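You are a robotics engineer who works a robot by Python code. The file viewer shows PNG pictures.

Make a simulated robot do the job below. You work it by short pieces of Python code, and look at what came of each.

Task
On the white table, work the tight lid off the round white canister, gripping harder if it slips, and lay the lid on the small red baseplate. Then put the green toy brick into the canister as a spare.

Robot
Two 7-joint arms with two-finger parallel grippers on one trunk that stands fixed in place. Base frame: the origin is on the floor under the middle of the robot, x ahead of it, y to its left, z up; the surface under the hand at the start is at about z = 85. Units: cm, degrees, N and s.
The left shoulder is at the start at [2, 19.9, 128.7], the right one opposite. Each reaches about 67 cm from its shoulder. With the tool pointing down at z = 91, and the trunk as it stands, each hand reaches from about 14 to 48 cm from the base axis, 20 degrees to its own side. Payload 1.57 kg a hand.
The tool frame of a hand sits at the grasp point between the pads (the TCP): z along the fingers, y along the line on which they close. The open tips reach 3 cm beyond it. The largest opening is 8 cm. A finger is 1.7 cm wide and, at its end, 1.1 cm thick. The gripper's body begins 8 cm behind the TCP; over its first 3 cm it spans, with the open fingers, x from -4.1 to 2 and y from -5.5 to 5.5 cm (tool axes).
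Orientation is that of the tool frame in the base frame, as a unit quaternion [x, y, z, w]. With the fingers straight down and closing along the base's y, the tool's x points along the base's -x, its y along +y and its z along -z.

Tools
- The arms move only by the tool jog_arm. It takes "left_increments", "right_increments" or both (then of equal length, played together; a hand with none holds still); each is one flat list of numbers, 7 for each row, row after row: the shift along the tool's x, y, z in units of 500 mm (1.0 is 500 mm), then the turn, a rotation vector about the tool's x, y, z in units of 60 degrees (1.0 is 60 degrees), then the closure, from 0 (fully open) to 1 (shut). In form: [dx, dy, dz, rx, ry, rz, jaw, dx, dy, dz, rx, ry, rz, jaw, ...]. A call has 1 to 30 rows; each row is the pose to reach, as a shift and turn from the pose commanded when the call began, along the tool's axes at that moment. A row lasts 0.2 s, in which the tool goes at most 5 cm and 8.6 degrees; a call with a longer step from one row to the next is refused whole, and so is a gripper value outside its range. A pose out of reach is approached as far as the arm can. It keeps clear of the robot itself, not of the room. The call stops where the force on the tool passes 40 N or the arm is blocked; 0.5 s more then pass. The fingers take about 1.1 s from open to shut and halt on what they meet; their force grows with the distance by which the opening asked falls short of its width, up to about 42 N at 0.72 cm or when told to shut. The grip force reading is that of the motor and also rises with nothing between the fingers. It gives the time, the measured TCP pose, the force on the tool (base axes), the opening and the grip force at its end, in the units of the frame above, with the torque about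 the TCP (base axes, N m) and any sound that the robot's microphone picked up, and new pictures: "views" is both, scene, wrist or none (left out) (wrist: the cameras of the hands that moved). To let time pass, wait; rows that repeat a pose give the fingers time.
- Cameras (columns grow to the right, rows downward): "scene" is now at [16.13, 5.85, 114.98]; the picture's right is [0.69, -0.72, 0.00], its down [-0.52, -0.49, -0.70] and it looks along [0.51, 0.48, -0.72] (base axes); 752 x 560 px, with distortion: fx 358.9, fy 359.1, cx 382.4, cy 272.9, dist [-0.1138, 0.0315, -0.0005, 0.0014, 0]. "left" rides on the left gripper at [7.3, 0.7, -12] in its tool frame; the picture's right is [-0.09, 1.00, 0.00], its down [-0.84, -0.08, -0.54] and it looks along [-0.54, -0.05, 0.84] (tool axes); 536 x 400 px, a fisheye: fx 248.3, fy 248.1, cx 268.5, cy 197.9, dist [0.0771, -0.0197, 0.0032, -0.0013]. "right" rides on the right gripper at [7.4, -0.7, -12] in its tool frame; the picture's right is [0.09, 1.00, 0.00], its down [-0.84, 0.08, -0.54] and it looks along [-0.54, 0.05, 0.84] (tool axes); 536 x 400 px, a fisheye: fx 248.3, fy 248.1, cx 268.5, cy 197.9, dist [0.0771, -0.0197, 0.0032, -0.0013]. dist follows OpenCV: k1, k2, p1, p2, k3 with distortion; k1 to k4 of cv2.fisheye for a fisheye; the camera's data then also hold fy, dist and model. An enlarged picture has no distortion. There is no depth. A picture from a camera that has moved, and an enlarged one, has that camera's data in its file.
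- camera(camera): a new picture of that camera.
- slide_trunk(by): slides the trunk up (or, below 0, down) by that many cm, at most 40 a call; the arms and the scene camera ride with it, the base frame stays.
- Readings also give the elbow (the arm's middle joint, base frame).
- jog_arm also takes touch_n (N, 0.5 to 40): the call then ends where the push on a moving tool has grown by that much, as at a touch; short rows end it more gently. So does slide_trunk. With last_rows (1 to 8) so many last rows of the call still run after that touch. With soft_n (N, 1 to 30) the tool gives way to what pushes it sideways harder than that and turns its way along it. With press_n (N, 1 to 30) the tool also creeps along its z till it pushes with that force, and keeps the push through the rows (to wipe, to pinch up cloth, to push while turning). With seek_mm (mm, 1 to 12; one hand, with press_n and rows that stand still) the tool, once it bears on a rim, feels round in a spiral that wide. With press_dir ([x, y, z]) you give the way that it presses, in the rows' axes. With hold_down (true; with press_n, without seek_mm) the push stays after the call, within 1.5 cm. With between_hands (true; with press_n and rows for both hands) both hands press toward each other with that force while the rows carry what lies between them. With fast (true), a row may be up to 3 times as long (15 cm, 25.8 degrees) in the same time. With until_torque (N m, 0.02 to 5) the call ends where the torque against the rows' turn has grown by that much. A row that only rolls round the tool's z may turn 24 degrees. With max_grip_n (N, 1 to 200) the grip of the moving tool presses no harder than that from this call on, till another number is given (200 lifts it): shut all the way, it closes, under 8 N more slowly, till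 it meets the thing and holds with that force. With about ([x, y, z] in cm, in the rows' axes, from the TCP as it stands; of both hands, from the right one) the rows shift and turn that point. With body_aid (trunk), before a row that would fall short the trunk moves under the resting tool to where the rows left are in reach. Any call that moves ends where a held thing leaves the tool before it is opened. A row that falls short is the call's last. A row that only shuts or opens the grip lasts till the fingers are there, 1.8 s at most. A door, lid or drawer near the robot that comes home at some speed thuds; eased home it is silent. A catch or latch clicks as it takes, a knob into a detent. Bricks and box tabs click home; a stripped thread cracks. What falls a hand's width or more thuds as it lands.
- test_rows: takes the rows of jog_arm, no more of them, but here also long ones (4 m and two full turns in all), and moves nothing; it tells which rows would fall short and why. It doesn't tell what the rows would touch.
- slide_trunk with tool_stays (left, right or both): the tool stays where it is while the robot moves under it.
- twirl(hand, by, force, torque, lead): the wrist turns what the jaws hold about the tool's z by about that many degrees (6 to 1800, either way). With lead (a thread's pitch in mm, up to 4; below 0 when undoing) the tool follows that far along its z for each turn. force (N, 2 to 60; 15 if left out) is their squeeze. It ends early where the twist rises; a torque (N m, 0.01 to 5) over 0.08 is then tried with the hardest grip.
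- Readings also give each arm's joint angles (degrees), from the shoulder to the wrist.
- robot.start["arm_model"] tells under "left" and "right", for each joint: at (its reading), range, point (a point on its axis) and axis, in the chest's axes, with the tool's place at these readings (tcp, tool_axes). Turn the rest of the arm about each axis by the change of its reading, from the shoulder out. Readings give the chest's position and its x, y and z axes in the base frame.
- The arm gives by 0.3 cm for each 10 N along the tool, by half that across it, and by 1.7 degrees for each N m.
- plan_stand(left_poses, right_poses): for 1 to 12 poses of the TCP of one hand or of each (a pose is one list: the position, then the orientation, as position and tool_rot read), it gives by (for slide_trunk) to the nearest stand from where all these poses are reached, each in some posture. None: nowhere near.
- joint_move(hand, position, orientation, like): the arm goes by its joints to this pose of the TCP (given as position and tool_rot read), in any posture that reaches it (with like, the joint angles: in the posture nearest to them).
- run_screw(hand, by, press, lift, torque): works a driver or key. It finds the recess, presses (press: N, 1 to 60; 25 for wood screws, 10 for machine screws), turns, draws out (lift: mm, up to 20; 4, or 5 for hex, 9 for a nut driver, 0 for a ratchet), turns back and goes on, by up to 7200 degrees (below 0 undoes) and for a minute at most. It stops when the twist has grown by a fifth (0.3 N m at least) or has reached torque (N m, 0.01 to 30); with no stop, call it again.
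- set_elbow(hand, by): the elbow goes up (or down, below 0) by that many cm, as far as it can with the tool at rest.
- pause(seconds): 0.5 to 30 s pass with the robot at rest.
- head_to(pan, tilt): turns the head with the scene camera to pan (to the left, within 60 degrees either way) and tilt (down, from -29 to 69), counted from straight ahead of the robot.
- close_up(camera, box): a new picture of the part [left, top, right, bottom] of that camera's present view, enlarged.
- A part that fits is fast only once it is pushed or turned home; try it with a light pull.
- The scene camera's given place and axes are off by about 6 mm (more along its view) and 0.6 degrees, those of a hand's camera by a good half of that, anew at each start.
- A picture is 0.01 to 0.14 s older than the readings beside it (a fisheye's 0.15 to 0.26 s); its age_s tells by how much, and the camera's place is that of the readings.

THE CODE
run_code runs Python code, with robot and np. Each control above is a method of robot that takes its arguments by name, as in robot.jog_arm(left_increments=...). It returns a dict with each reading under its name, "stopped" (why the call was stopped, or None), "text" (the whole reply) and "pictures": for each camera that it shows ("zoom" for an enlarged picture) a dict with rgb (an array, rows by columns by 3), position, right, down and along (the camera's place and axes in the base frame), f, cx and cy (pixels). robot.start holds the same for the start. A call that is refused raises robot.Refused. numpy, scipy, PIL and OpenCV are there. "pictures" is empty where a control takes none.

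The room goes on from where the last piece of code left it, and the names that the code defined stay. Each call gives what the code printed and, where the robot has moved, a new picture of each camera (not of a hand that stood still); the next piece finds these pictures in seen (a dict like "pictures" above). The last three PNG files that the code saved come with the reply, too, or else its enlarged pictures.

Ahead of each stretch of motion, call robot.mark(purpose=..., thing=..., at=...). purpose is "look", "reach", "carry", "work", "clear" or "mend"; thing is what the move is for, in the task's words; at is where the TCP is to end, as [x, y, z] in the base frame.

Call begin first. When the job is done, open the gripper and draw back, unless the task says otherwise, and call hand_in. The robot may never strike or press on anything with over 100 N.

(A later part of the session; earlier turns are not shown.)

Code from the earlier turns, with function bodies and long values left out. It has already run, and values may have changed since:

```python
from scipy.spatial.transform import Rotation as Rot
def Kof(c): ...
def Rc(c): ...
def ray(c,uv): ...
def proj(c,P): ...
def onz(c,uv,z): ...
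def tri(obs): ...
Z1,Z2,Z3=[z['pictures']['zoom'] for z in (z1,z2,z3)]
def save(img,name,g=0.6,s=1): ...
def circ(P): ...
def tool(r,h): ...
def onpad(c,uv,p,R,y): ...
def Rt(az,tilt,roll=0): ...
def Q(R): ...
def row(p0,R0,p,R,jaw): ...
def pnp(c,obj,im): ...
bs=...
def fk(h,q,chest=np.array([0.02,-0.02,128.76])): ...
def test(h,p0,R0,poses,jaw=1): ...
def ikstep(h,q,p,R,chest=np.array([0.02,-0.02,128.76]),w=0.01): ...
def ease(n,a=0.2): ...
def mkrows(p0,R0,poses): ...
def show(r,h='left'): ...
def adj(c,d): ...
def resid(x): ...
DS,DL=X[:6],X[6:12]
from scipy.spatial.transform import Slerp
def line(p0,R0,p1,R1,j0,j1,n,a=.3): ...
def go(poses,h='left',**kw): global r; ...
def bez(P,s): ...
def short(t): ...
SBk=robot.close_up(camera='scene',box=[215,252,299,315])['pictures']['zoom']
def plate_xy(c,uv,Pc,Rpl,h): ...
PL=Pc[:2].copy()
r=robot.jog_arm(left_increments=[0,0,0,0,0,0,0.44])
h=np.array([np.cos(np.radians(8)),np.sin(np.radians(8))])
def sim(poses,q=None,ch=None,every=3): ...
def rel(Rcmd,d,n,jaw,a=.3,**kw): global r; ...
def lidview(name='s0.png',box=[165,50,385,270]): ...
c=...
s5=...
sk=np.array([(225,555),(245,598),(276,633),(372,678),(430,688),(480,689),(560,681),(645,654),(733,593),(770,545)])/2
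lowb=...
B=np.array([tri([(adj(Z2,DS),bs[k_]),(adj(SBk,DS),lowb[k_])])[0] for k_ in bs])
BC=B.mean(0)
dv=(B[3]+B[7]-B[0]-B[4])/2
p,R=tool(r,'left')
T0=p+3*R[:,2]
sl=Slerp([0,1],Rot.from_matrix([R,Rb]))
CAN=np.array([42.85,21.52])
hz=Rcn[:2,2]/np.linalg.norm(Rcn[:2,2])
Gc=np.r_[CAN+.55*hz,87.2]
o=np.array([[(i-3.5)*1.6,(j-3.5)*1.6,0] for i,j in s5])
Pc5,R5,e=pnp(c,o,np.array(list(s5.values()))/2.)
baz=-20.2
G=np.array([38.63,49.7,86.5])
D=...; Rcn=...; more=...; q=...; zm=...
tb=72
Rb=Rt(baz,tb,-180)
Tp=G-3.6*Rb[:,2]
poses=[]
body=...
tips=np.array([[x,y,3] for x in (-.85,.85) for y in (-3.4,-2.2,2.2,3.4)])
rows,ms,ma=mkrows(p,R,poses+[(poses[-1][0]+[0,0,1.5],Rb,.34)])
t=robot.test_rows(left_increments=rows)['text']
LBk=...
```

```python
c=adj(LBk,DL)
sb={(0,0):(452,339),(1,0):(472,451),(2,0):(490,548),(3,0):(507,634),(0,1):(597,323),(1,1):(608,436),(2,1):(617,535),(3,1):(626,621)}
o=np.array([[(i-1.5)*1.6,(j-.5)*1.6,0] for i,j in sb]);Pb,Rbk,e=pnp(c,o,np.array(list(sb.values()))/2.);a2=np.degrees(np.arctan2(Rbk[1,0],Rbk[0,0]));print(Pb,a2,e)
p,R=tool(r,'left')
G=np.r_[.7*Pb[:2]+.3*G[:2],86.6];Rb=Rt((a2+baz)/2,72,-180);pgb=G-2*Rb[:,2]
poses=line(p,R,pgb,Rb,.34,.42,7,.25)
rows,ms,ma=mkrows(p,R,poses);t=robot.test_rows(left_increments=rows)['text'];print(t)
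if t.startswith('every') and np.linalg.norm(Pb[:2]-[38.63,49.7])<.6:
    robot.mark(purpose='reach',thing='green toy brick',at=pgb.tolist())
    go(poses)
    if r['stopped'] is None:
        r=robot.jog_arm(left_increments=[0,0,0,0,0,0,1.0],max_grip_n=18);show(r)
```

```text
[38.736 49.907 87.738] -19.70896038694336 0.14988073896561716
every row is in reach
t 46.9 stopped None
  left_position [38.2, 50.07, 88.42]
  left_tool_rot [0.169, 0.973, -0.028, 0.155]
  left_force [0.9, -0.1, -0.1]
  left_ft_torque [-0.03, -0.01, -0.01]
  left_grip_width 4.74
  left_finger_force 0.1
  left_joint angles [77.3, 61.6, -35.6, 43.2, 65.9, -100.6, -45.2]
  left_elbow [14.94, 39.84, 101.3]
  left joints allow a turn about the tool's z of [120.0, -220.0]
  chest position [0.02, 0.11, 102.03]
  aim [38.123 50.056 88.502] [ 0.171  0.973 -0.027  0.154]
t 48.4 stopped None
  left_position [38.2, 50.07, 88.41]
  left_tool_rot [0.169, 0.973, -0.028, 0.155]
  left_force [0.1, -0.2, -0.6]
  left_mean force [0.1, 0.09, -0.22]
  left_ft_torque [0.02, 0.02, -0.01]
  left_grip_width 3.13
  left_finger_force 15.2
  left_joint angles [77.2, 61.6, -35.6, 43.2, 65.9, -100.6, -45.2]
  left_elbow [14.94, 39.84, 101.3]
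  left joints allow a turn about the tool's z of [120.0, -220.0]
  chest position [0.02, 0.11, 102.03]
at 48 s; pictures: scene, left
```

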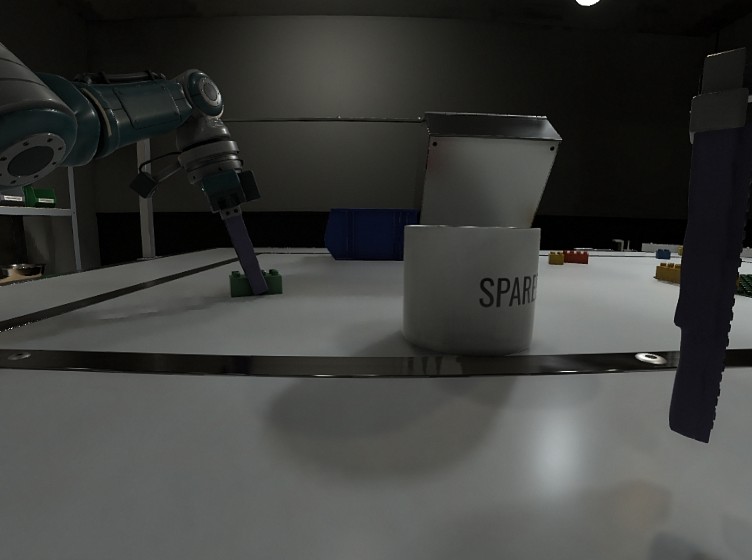

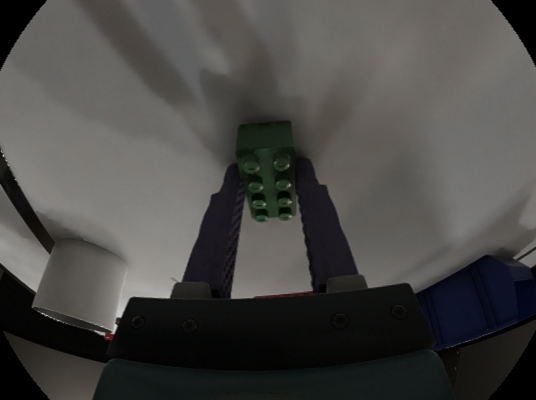

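```python
Rcn=Rt(-12,77,-180);hz=Rcn[:2,2]/np.linalg.norm(Rcn[:2,2]);Gh=np.r_[CAN+.45*hz,97.6];phv=Gh-2*Rcn[:,2]
robot.mark(purpose='carry',thing='green toy brick into the canister',at=(phv-[0,0,10.6]).tolist())
r=robot.slide_trunk(by=19);show(r)
p,R=tool(r,'left')
sl=Slerp([0,1],Rot.from_matrix([R,Rcn]))
poses=[(bez([p,p+[2,-12,-2.5],phv+[0,1.5,4],phv],s),sl(min(1,s)).as_matrix(),1.0) for s in ease(17,.4)]
rows,ms,ma=mkrows(p,R,poses+[(phv-[0,0,10.8],Rcn,1.)]);t=robot.test_rows(left_increments=rows)['text'];print(t);sim(poses,every=4)
if t.startswith('every') and r['stopped'] is None and r['left_grip_width']>2.8:
    go(poses)
    LH=robot.close_up(camera='left',box=[150,50,390,290])['pictures']['zoom'];save(LH['rgb'],'s0.png',.6,2)
    SH2=robot.close_up(camera='scene',box=[350,300,570,530])['pictures']['zoom'];save(SH2['rgb'],'s1.png',.6,2)
```

```text
t 49.0 stopped the arm was blocked (arm near the robot's body); the commanded pose is now the measured one
  left_position [38.2, 50.07, 88.41]
  left_tool_rot [0.169, 0.973, -0.028, 0.155]
  left_force [0.1, -0.7, -0.1]
  left_ft_torque [-0.02, -0.01, 0.01]
  left_grip_width 3.13
  left_finger_force 15.4
  left_joint angles [77.2, 61.6, -35.6, 43.2, 65.9, -100.6, -45.2]
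  left_elbow [14.94, 39.84, 101.3]
  chest position [0.02, 0.11, 102.03]
left hand would fall short: row 10, 11, 12, 13, 14, 15, 16, 17, 18 (row 10: the arm would meet the robot's body; short by 3.4 cm and 1.0 degrees; another posture of the arm reaches the last pose; with body_aid the robot looks for a place from which the rows are in reach)
3 [  68.   64.  -33.   62.   72. -101.  -29.] 0.01 elbow [13.7 40.9 99.6] wrist [ 33.   47.9 108.3]
7 [  76.   52.  -36.   80.   70. -114.    1.] 0.0 elbow [ 18.   37.9 100.2] wrist [ 35.5  35.2 113.7]
11 [ 100.   37.  -58.   72.   80. -115.   19.] 0.0 elbow [ 21.9  32.7 106.8] wrist [ 37.7  24.8 120.2]
15 [ 100.   34.  -60.   71.   80. -115.   23.] 0.0 elbow [ 22.6  31.5 107.1] wrist [ 38.2  22.5 120.1]
16 [ 100.   34.  -60.   71.   80. -115.   23.] 0.0 elbow [ 22.6  31.5 107. ] wrist [ 38.2  22.5 120. ]
at 49 s; pictures: scene
```

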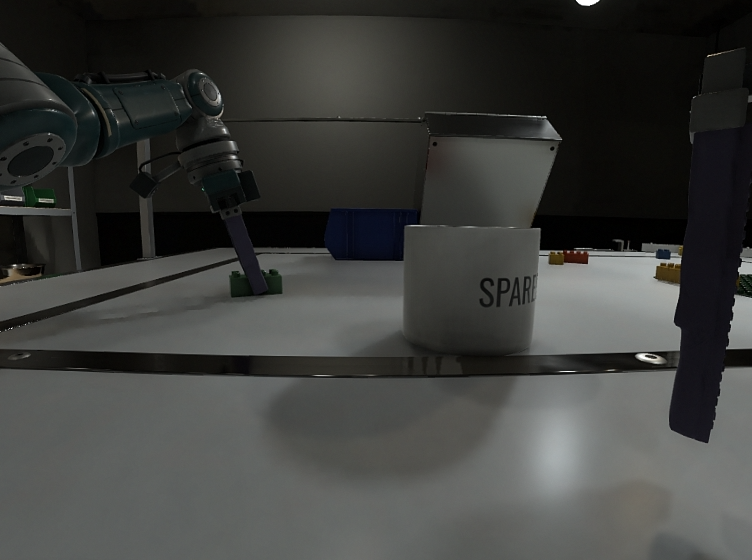

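```python
print(r['text'])
for hnd,j in (('right',0),('left',1)):
    a,b=tool(r,hnd)
    print(hnd,[short(test(hnd,a,b,[(a+3*d,b)],j)) for d in np.r_[np.eye(3),-np.eye(3)]])
    print(hnd,[test(hnd,a,b,[(a,Rot.from_rotvec(d*10,degrees=True).as_matrix()@b)],j)[34:115] for d in np.r_[np.eye(3),-np.eye(3)]])
```

```text
t: 49.0
left_position: [38.2, 50.07, 88.41]
left_tool_rot: [0.169, 0.973, -0.028, 0.155]
left_force: [0.1, -0.7, -0.1]
left_ft_torque: [-0.02, -0.01, 0.01]
left_grip_width: 3.13
left_finger_force: 15.4
left_joint angles: [77.2, 61.6, -35.6, 43.2, 65.9, -100.6, -45.2]
left_elbow: [14.94, 39.84, 101.3]
right_position: [32.08, 1.62, 90.42]
right_tool_rot: [-0.002, 1.0, 0.0, 0.0]
right_force: [0.3, -0.1, 0.3]
right_ft_torque: [0.02, 0.0, -0.02]
right_grip_width: 8.0
right_finger_force: 0.0
right_joint angles: [93.8, 2.5, -72.1, 81.6, -88.8, 108.4, -100.2]
right_elbow: [25.91, -18.25, 104.42]
trunk travel left (down, up): [-39.5, 84.5]
chest position: [0.02, 0.11, 102.03]
chest axes: [[1.0, 0.0, 0.0], [0.0, 1.0, 0.0], [0.0, 0.0, 1.0]]
head pan, tilt: [43.5, 8.0]
stops so far: 4
stopped: the arm was blocked (arm near the robot's body); the commanded pose is now the measured one
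right [None, None, (1, " meet the robot's body", 3.1), None, None, None]
right ['', '', '', '', '', '']
left [(1, " meet the robot's body", 1.1), (1, " meet the robot's body", 1.2), None, None, None, None]
left ['', '(row 1: the arm is stretched; short by 0.0 cm and 5.0 degrees; no clear posture r', '', "(row 1: the arm would meet the robot's body; short by 0.0 cm and 4.0 degrees; no ", '', '']
at 49 s; pictures: scene
```

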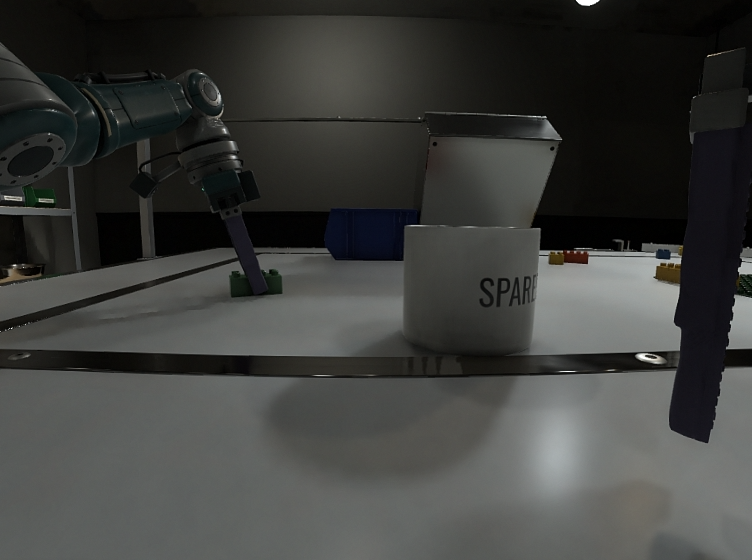

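```python
a,b=tool(r,'right');t=test('right',a,b,[(a-[0,0,d],b) for d in (1,5,10,15,20)],0);print(t)
if t.startswith('every'):
    r=robot.slide_trunk(by=19,tool_stays='right');print(r['text'])
p,R=tool(r,'left')
sl=Slerp([0,1],Rot.from_matrix([R,Rcn]))
poses=[(bez([p,p+[2,-12,-2.5],phv+[0,1.5,4],phv],s),sl(min(1,s)).as_matrix(),1.0) for s in ease(17,.4)]
rows,ms,ma=mkrows(p,R,poses+[(phv-[0,0,10.8],Rcn,1.)]);t=robot.test_rows(left_increments=rows)['text'];print(t);sim(poses,every=4)
if t.startswith('every') and r['stopped'] is None and r['left_grip_width']>2.8 and p[2]>105:
    go(poses)
    LH=robot.close_up(camera='left',box=[150,50,390,290])['pictures']['zoom'];save(LH['rgb'],'s0.png',.6,2)
    SH2=robot.close_up(camera='scene',box=[350,300,570,530])['pictures']['zoom'];save(SH2['rgb'],'s1.png',.6,2)
```

```text
every row is in reach
t: 52.3
left_position: [38.31, 50.12, 107.32]
left_tool_rot: [0.171, 0.973, -0.029, 0.154]
left_force: [-0.5, -0.9, 0.2]
left_ft_torque: [0.02, -0.01, -0.02]
left_grip_width: 3.13
left_finger_force: 15.4
left_joint angles: [77.1, 61.6, -35.4, 43.3, 65.8, -100.7, -45.2]
left_elbow: [14.97, 40.04, 120.27]
right_position: [32.08, 1.64, 90.39]
right_tool_rot: [-0.002, 1.0, 0.0, 0.0]
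right_force: [-0.2, -0.1, -0.4]
right_ft_torque: [-0.05, -0.01, -0.01]
right_grip_width: 8.0
right_finger_force: 0.1
right_joint angles: [71.4, 4.5, -88.7, 81.3, -108.3, 87.1, -103.0]
right_elbow: [24.56, -19.15, 113.46]
trunk travel left (down, up): [-58.5, 65.5]
chest position: [0.03, 0.01, 120.89]
chest axes: [[1.0, 0.0, 0.0], [0.0, 1.0, 0.0], [0.0, 0.0, 1.0]]
head pan, tilt: [43.5, 7.9]
stops so far: 4
every row is in reach
3 [  67.   64.  -33.   61.   71. -100.  -30.] 0.01 elbow [ 13.8  40.8 118.3] wrist [ 33.1  48.  126.5]
7 [  60.   56.  -36.   87.   70. -101.    1.] 0.0 elbow [ 15.7  39.  115.5] wrist [ 35.6  35.2 124.5]
11 [  61.   42.  -43.   91.   62. -102.   20.] 0.0 elbow [ 19.6  34.5 113.3] wrist [ 37.7  24.8 121.9]
15 [  60.   38.  -45.   90.   59. -101.   23.] 0.0 elbow [ 20.2  33.2 112.5] wrist [ 38.2  22.5 120.1]
16 [  60.   38.  -45.   90.   59. -101.   24.] 0.0 elbow [ 20.2  33.2 112.4] wrist [ 38.2  22.5 120. ]
t 56.1 stopped None
  left_position [42.77, 21.52, 99.66]
  left_tool_rot [0.104, 0.988, -0.009, 0.114]
  left_force [-0.5, 0.1, 0.4]
  left_ft_torque [-0.01, 0.02, 0.03]
  left_grip_width 3.13
  left_finger_force 15.1
  left_joint angles [60.2, 38.1, -45.6, 90.0, 58.9, -101.0, 23.9]
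  left_elbow [20.29, 33.25, 112.84]
  left joints allow a turn about the tool's z of [200.0, -160.0]
  chest position [0.03, 0.01, 120.93]
  aim [42.85  21.52  99.549] [ 0.104  0.988 -0.012  0.113]
at 56 s; pictures: scene, left, s0.png, s1.png
```

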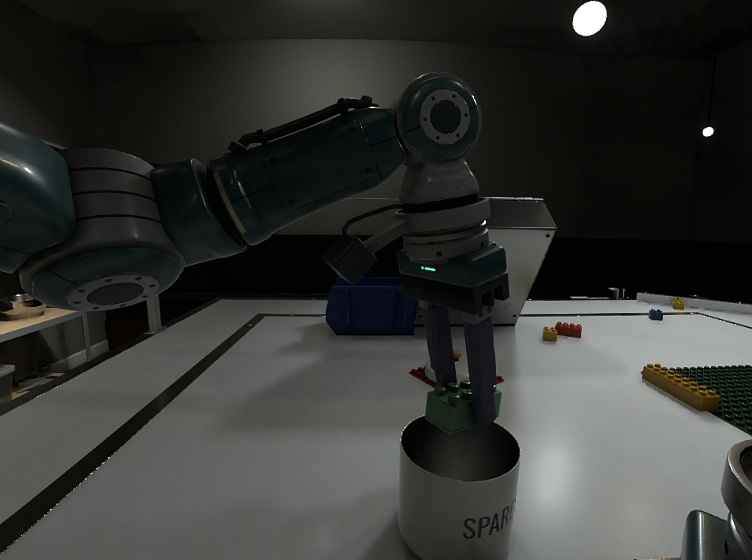

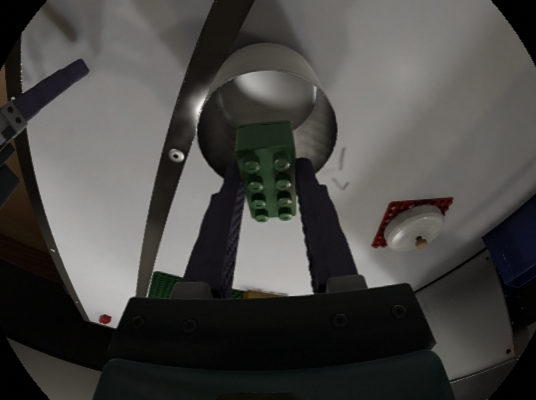

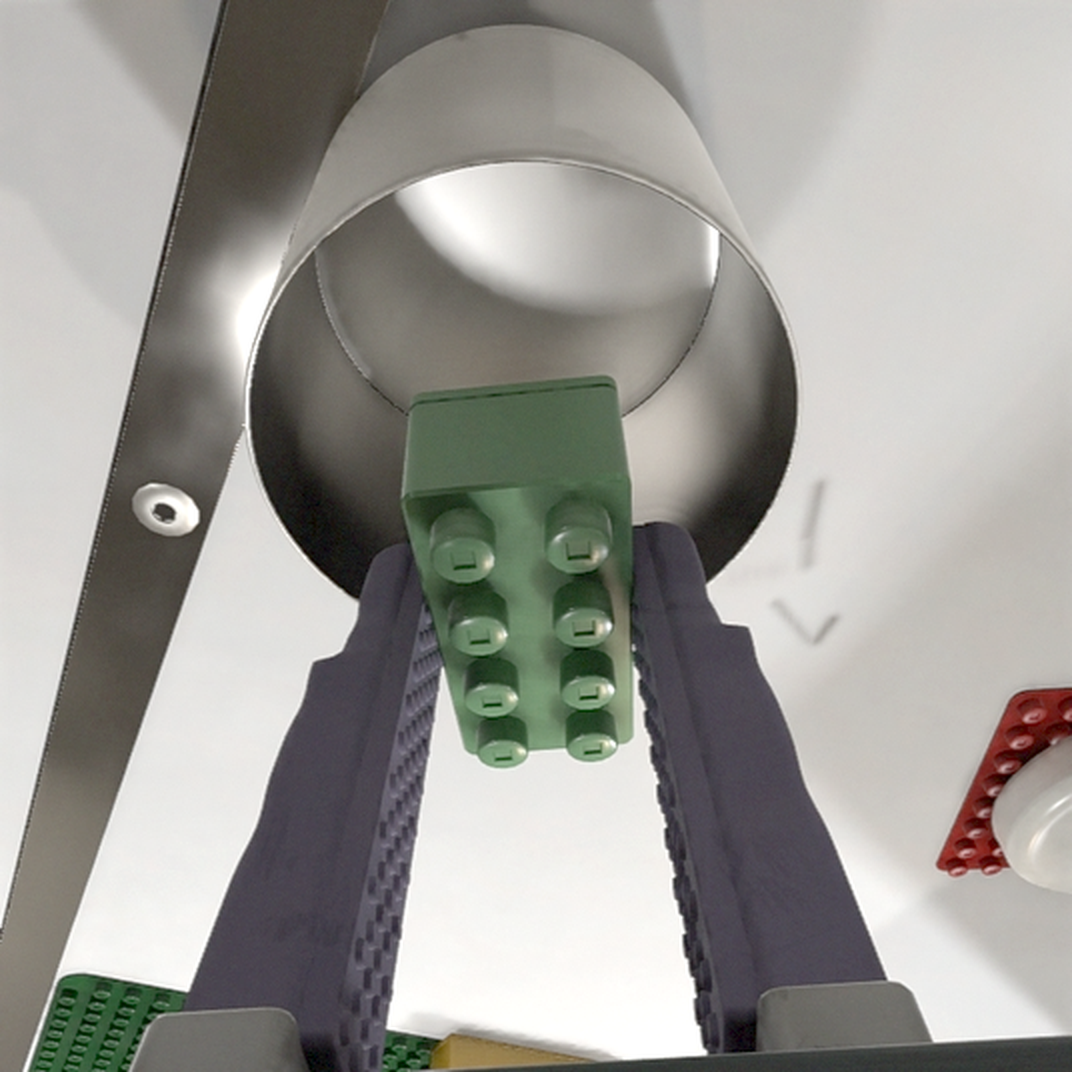

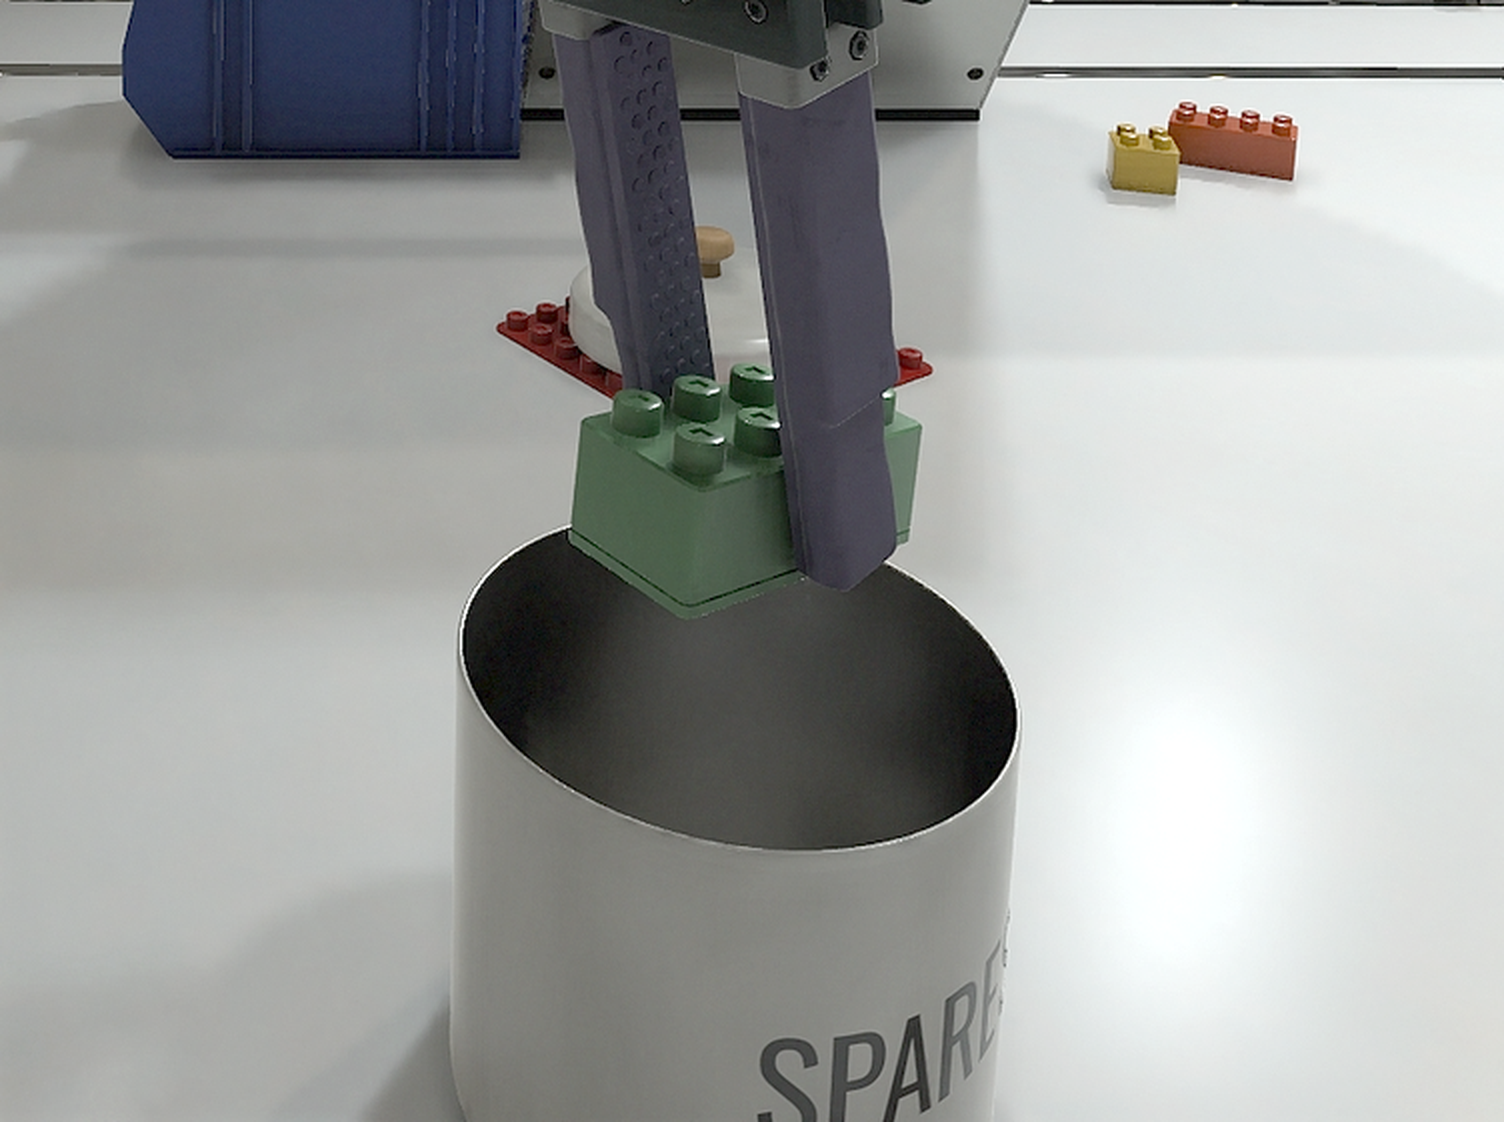

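```python
c=adj(LH,DL)
rim=np.array([(245,410),(262,330),(320,240),(400,186),(530,159),(660,190),(750,263),(801,390),(780,490),(710,580),(355,597),(280,520)])/2
fl=np.array([(316,260),(327,320),(360,372),(407,413),(623,415),(680,360),(712,295),(720,240)])/2
cr=circ(onz(c,rim,93.9));print('rim',cr)
for z in (85.1,85.4,86): print('floor',z,circ(onz(c,fl,z)))
if np.linalg.norm(cr[0]-CAN)<.5:
    d=np.r_[.6*(cr[0]-CAN)+.1*hz,-10.9]
    rel(Rcn,d,27,1.0,a=.22,touch_n=3)
    LH2=robot.close_up(camera='left',box=[130,40,410,320])['pictures']['zoom'];save(LH2['rgb'],'s0.png',.6,2)
```

```text
rim (array([42.746, 21.493]), np.float64(5.23769086367816), np.float64(0.02334546706547639))
floor 85.1 (array([42.81 , 21.468]), np.float64(5.239656274130617), np.float64(0.029469814816273334))
floor 85.4 (array([42.692, 21.5  ]), np.float64(5.175532094365802), np.float64(0.029109156100501892))
floor 86 (array([42.456, 21.566]), np.float64(5.047283734836548), np.float64(0.028387838668959914))
t 62.0 stopped stopped in row 27 (left hand): the force on the tool changed by as much as was asked; the commanded pose now lies on the row's line, as far along as the tool got
  left_position [42.9, 21.53, 89.11]
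  left_tool_rot [0.104, 0.988, -0.009, 0.114]
  left_force [1.1, -0.4, 1.0]
  left_ft_torque [0.01, -0.03, 0.0]
  left_grip_width 3.13
  left_finger_force 14.9
  left_joint angles [48.0, 36.1, -49.5, 82.7, 50.9, -84.3, 20.4]
  left_elbow [18.21, 32.48, 108.41]
  left joints allow a turn about the tool's z of [200.0, -210.0]
  chest position [0.04, 0.01, 120.93]
[]
at 62 s; pictures: scene, left, s0.png
```

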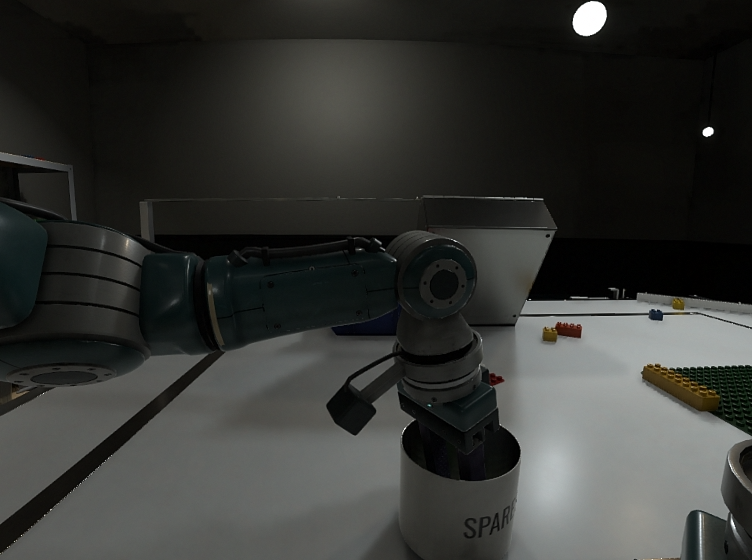

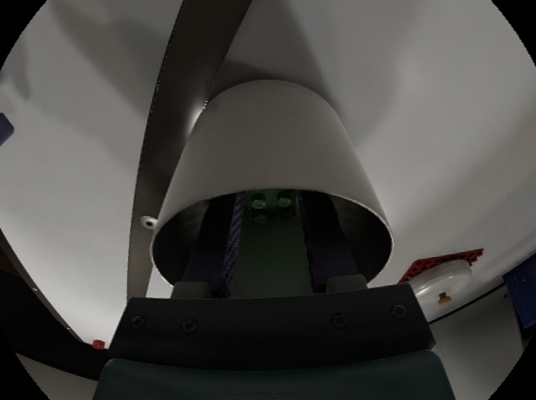

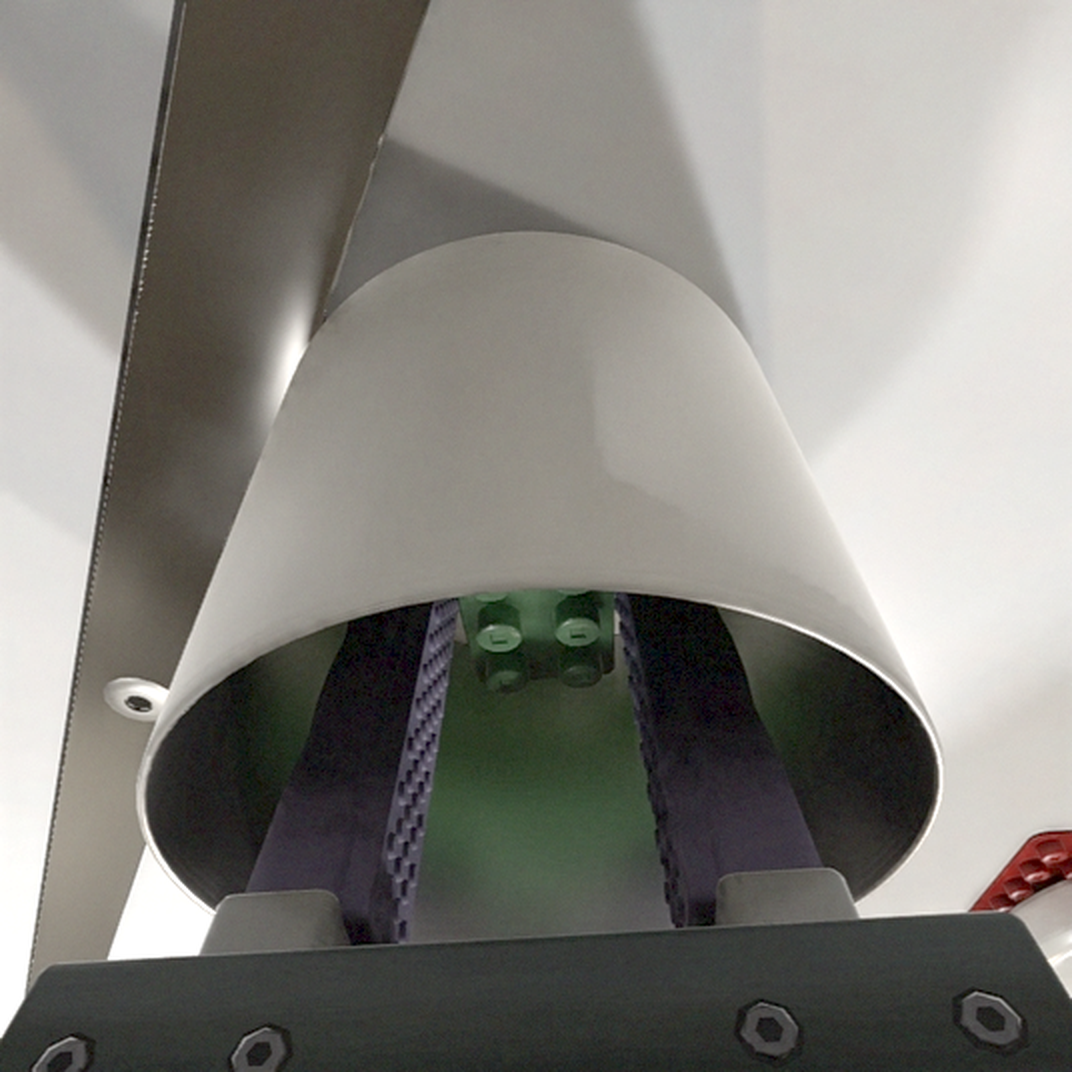

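```python
p,R=tool(r,'left')
robot.mark(purpose='clear',thing='green toy brick in the canister',at=(p+[0,0,18]).tolist())
r=robot.jog_arm(left_increments=[0,0,0,0,0,0,0.46]);show(r);print(r['text'][-120:])
if r['left_grip_width']>3.9 and r['stopped'] is None:
    r=robot.slide_trunk(by=18);print(r['text'])
    LF=robot.close_up(camera='left',box=[200,20,330,150])['pictures']['zoom'];save(LF['rgb'],'s0.png',.6,1.5)
    LG=robot.close_up(camera='left',box=[335,130,445,240])['pictures']['zoom'];save(LG['rgb'],'s1.png',.7,1.5)
    u,v=proj(robot.camera(camera='scene')['pictures']['scene'],np.r_[PL,87])
    SF=robot.close_up(camera='scene',box=[int(u-70),int(v-52),int(u+70),int(min(560,v+52))])['pictures']['zoom'];save(SF['rgb'],'s2.png',.7,1.5)
```

```text
t 62.8 stopped None
  left_position [42.84, 21.38, 89.07]
  left_tool_rot [0.104, 0.988, -0.009, 0.114]
  left_force [0.2, -0.1, -0.4]
  left_mean force [0.12, 0.31, 0.18]
  left_ft_torque [0.01, 0.01, 0.03]
  left_grip_width 4.35
  left_finger_force 0.1
  left_joint angles [47.9, 36.2, -49.5, 83.0, 50.9, -84.4, 20.7]
  left_elbow [18.37, 32.43, 108.29]
  left joints allow a turn about the tool's z of [200.0, -210.0]
  chest position [0.03, 0.01, 120.93]
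.01, 120.93]
chest axes: [[1.0, 0.0, 0.0], [0.0, 1.0, 0.0], [0.0, 0.0, 1.0]]
head pan, tilt: [43.5, 8.0]
stops so far: 4
t: 65.7
left_position: [42.84, 21.38, 106.96]
left_tool_rot: [0.104, 0.988, -0.01, 0.114]
left_force: [0.6, 0.4, 0.1]
left_ft_torque: [-0.01, 0.0, -0.02]
left_grip_width: 4.35
left_finger_force: 0.0
left_joint angles: [48.1, 36.1, -49.6, 82.7, 51.0, -84.3, 20.6]
left_elbow: [18.49, 32.32, 126.7]
right_position: [32.23, 1.81, 108.29]
right_tool_rot: [-0.002, 1.0, 0.0, 0.0]
right_force: [-0.9, 1.1, 0.3]
right_ft_torque: [-0.02, 0.0, 0.01]
right_grip_width: 8.0
right_finger_force: 0.0
right_joint angles: [71.5, 4.5, -88.8, 81.4, -108.3, 87.0, -103.0]
right_elbow: [24.97, -18.96, 131.71]
trunk travel left (down, up): [-76.4, 47.6]
chest position: [-0.07, 0.02, 138.76]
chest axes: [[1.0, 0.0, 0.0], [0.0, 1.0, 0.0], [0.0, 0.0, 1.0]]
head pan, tilt: [43.5, 8.0]
stops so far: 4
at 66 s; pictures: scene, right, left, s0.png, s1.png, s2.png
```

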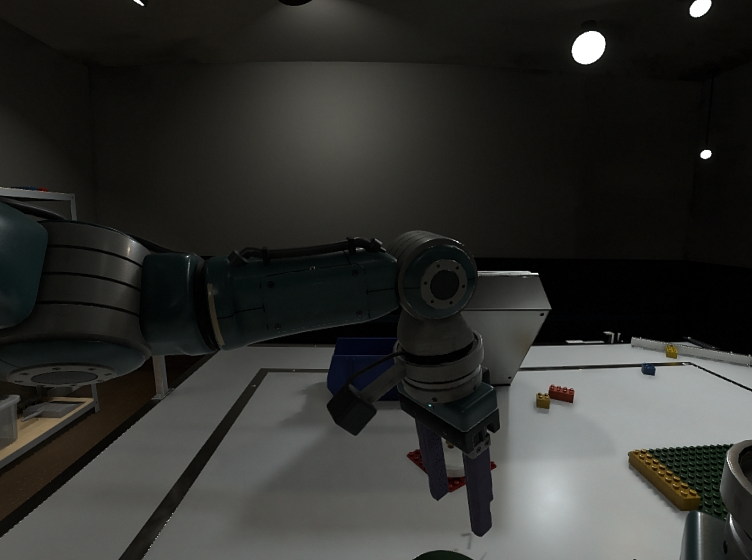

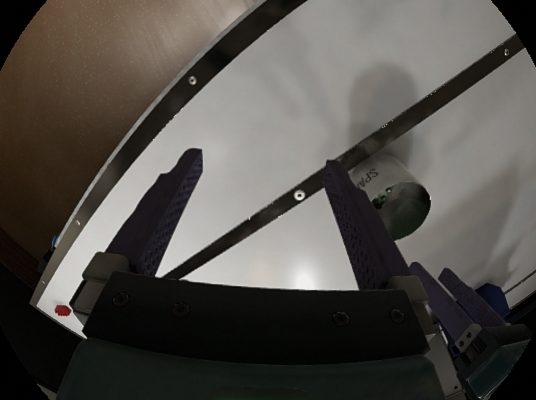

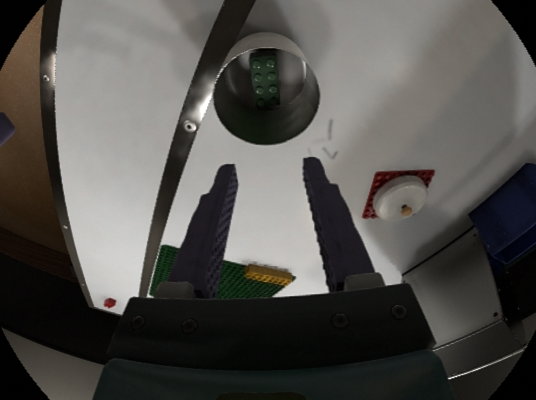

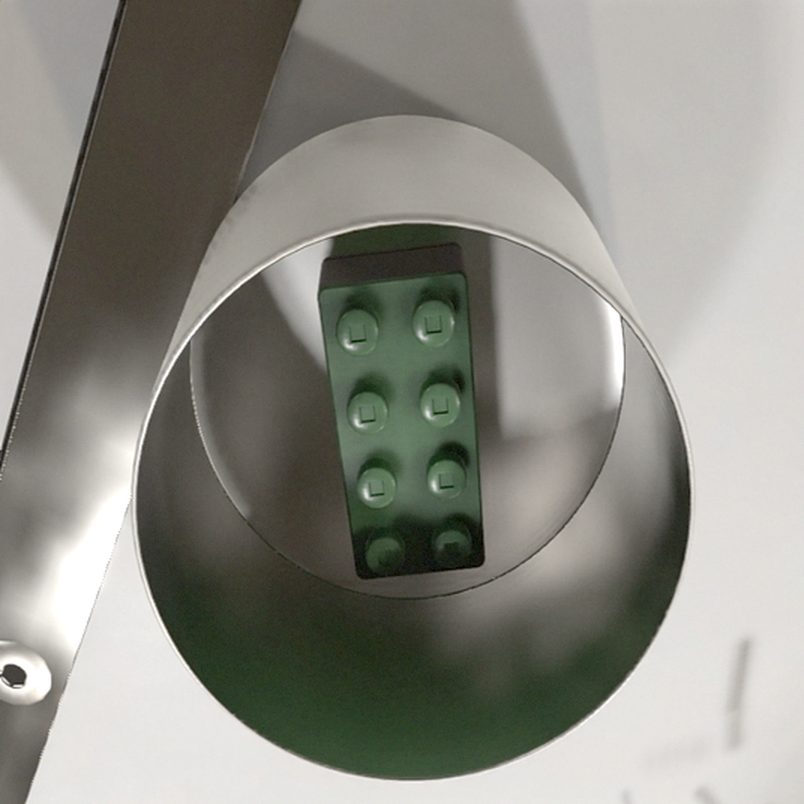

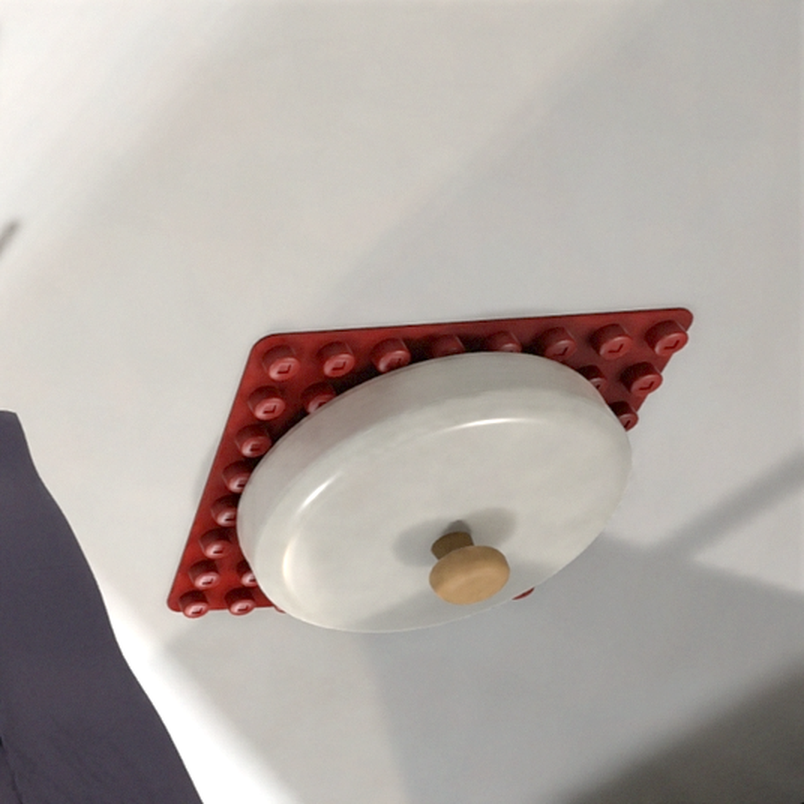

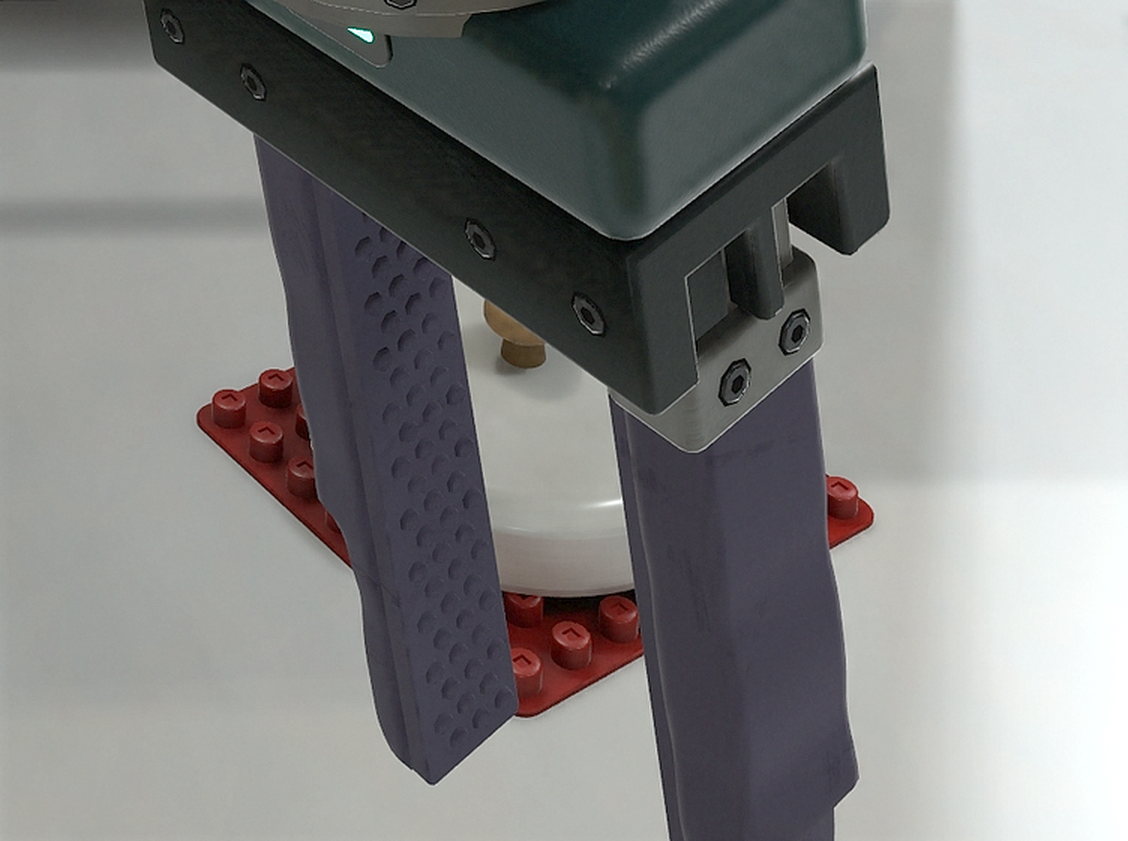

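```python
p,R=tool(r,'left');pe=p+np.array([-4,3,2.5])
poses=line(p,R,pe,R,.46,0.,6);poses=[(a,b,max(0.,j)) for a,b,j in poses]
t=robot.test_rows(left_increments=mkrows(p,R,poses)[0])['text'];print(t)
robot.mark(purpose='clear',thing='canister with the green toy brick',at=pe.tolist())
go(poses)
```

```text
every row is in reach
t 67.3 stopped None
  left_position [38.79, 24.37, 109.55]
  left_tool_rot [0.104, 0.988, -0.01, 0.114]
  left_force [-0.1, -0.1, 0.0]
  left_ft_torque [0.01, 0.02, 0.02]
  left_grip_width 7.76
  left_finger_force 0.0
  left_joint angles [42.8, 48.3, -45.0, 99.5, 56.1, -87.9, 24.2]
  left_elbow [15.25, 36.71, 127.34]
  left joints allow a turn about the tool's z of [200.0, -210.0]
  chest position [-0.07, 0.02, 138.76]
  aim [ 38.84  24.38 109.46] [ 0.104  0.988 -0.01   0.114]
at 67 s; pictures: scene, left
```

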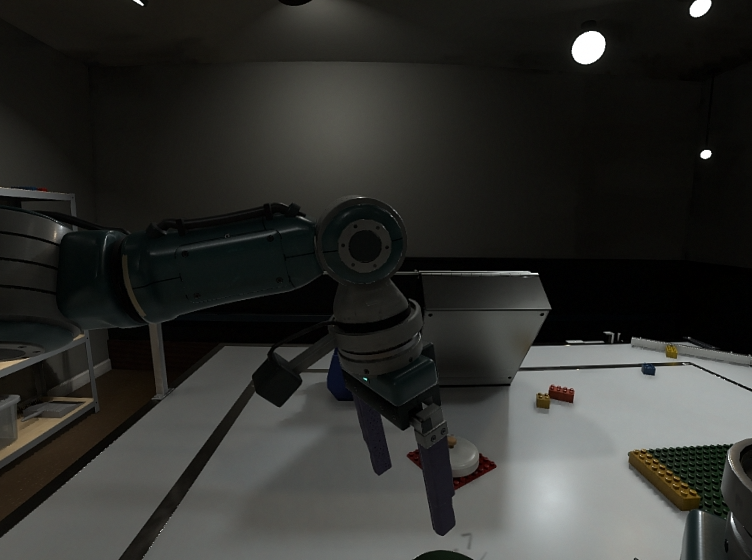

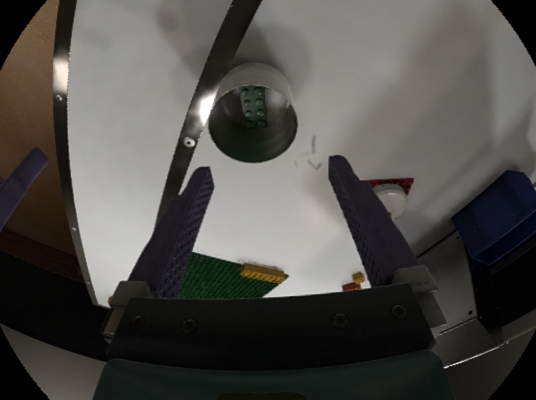

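Request:
hand_in()

```text
Handed in.
```

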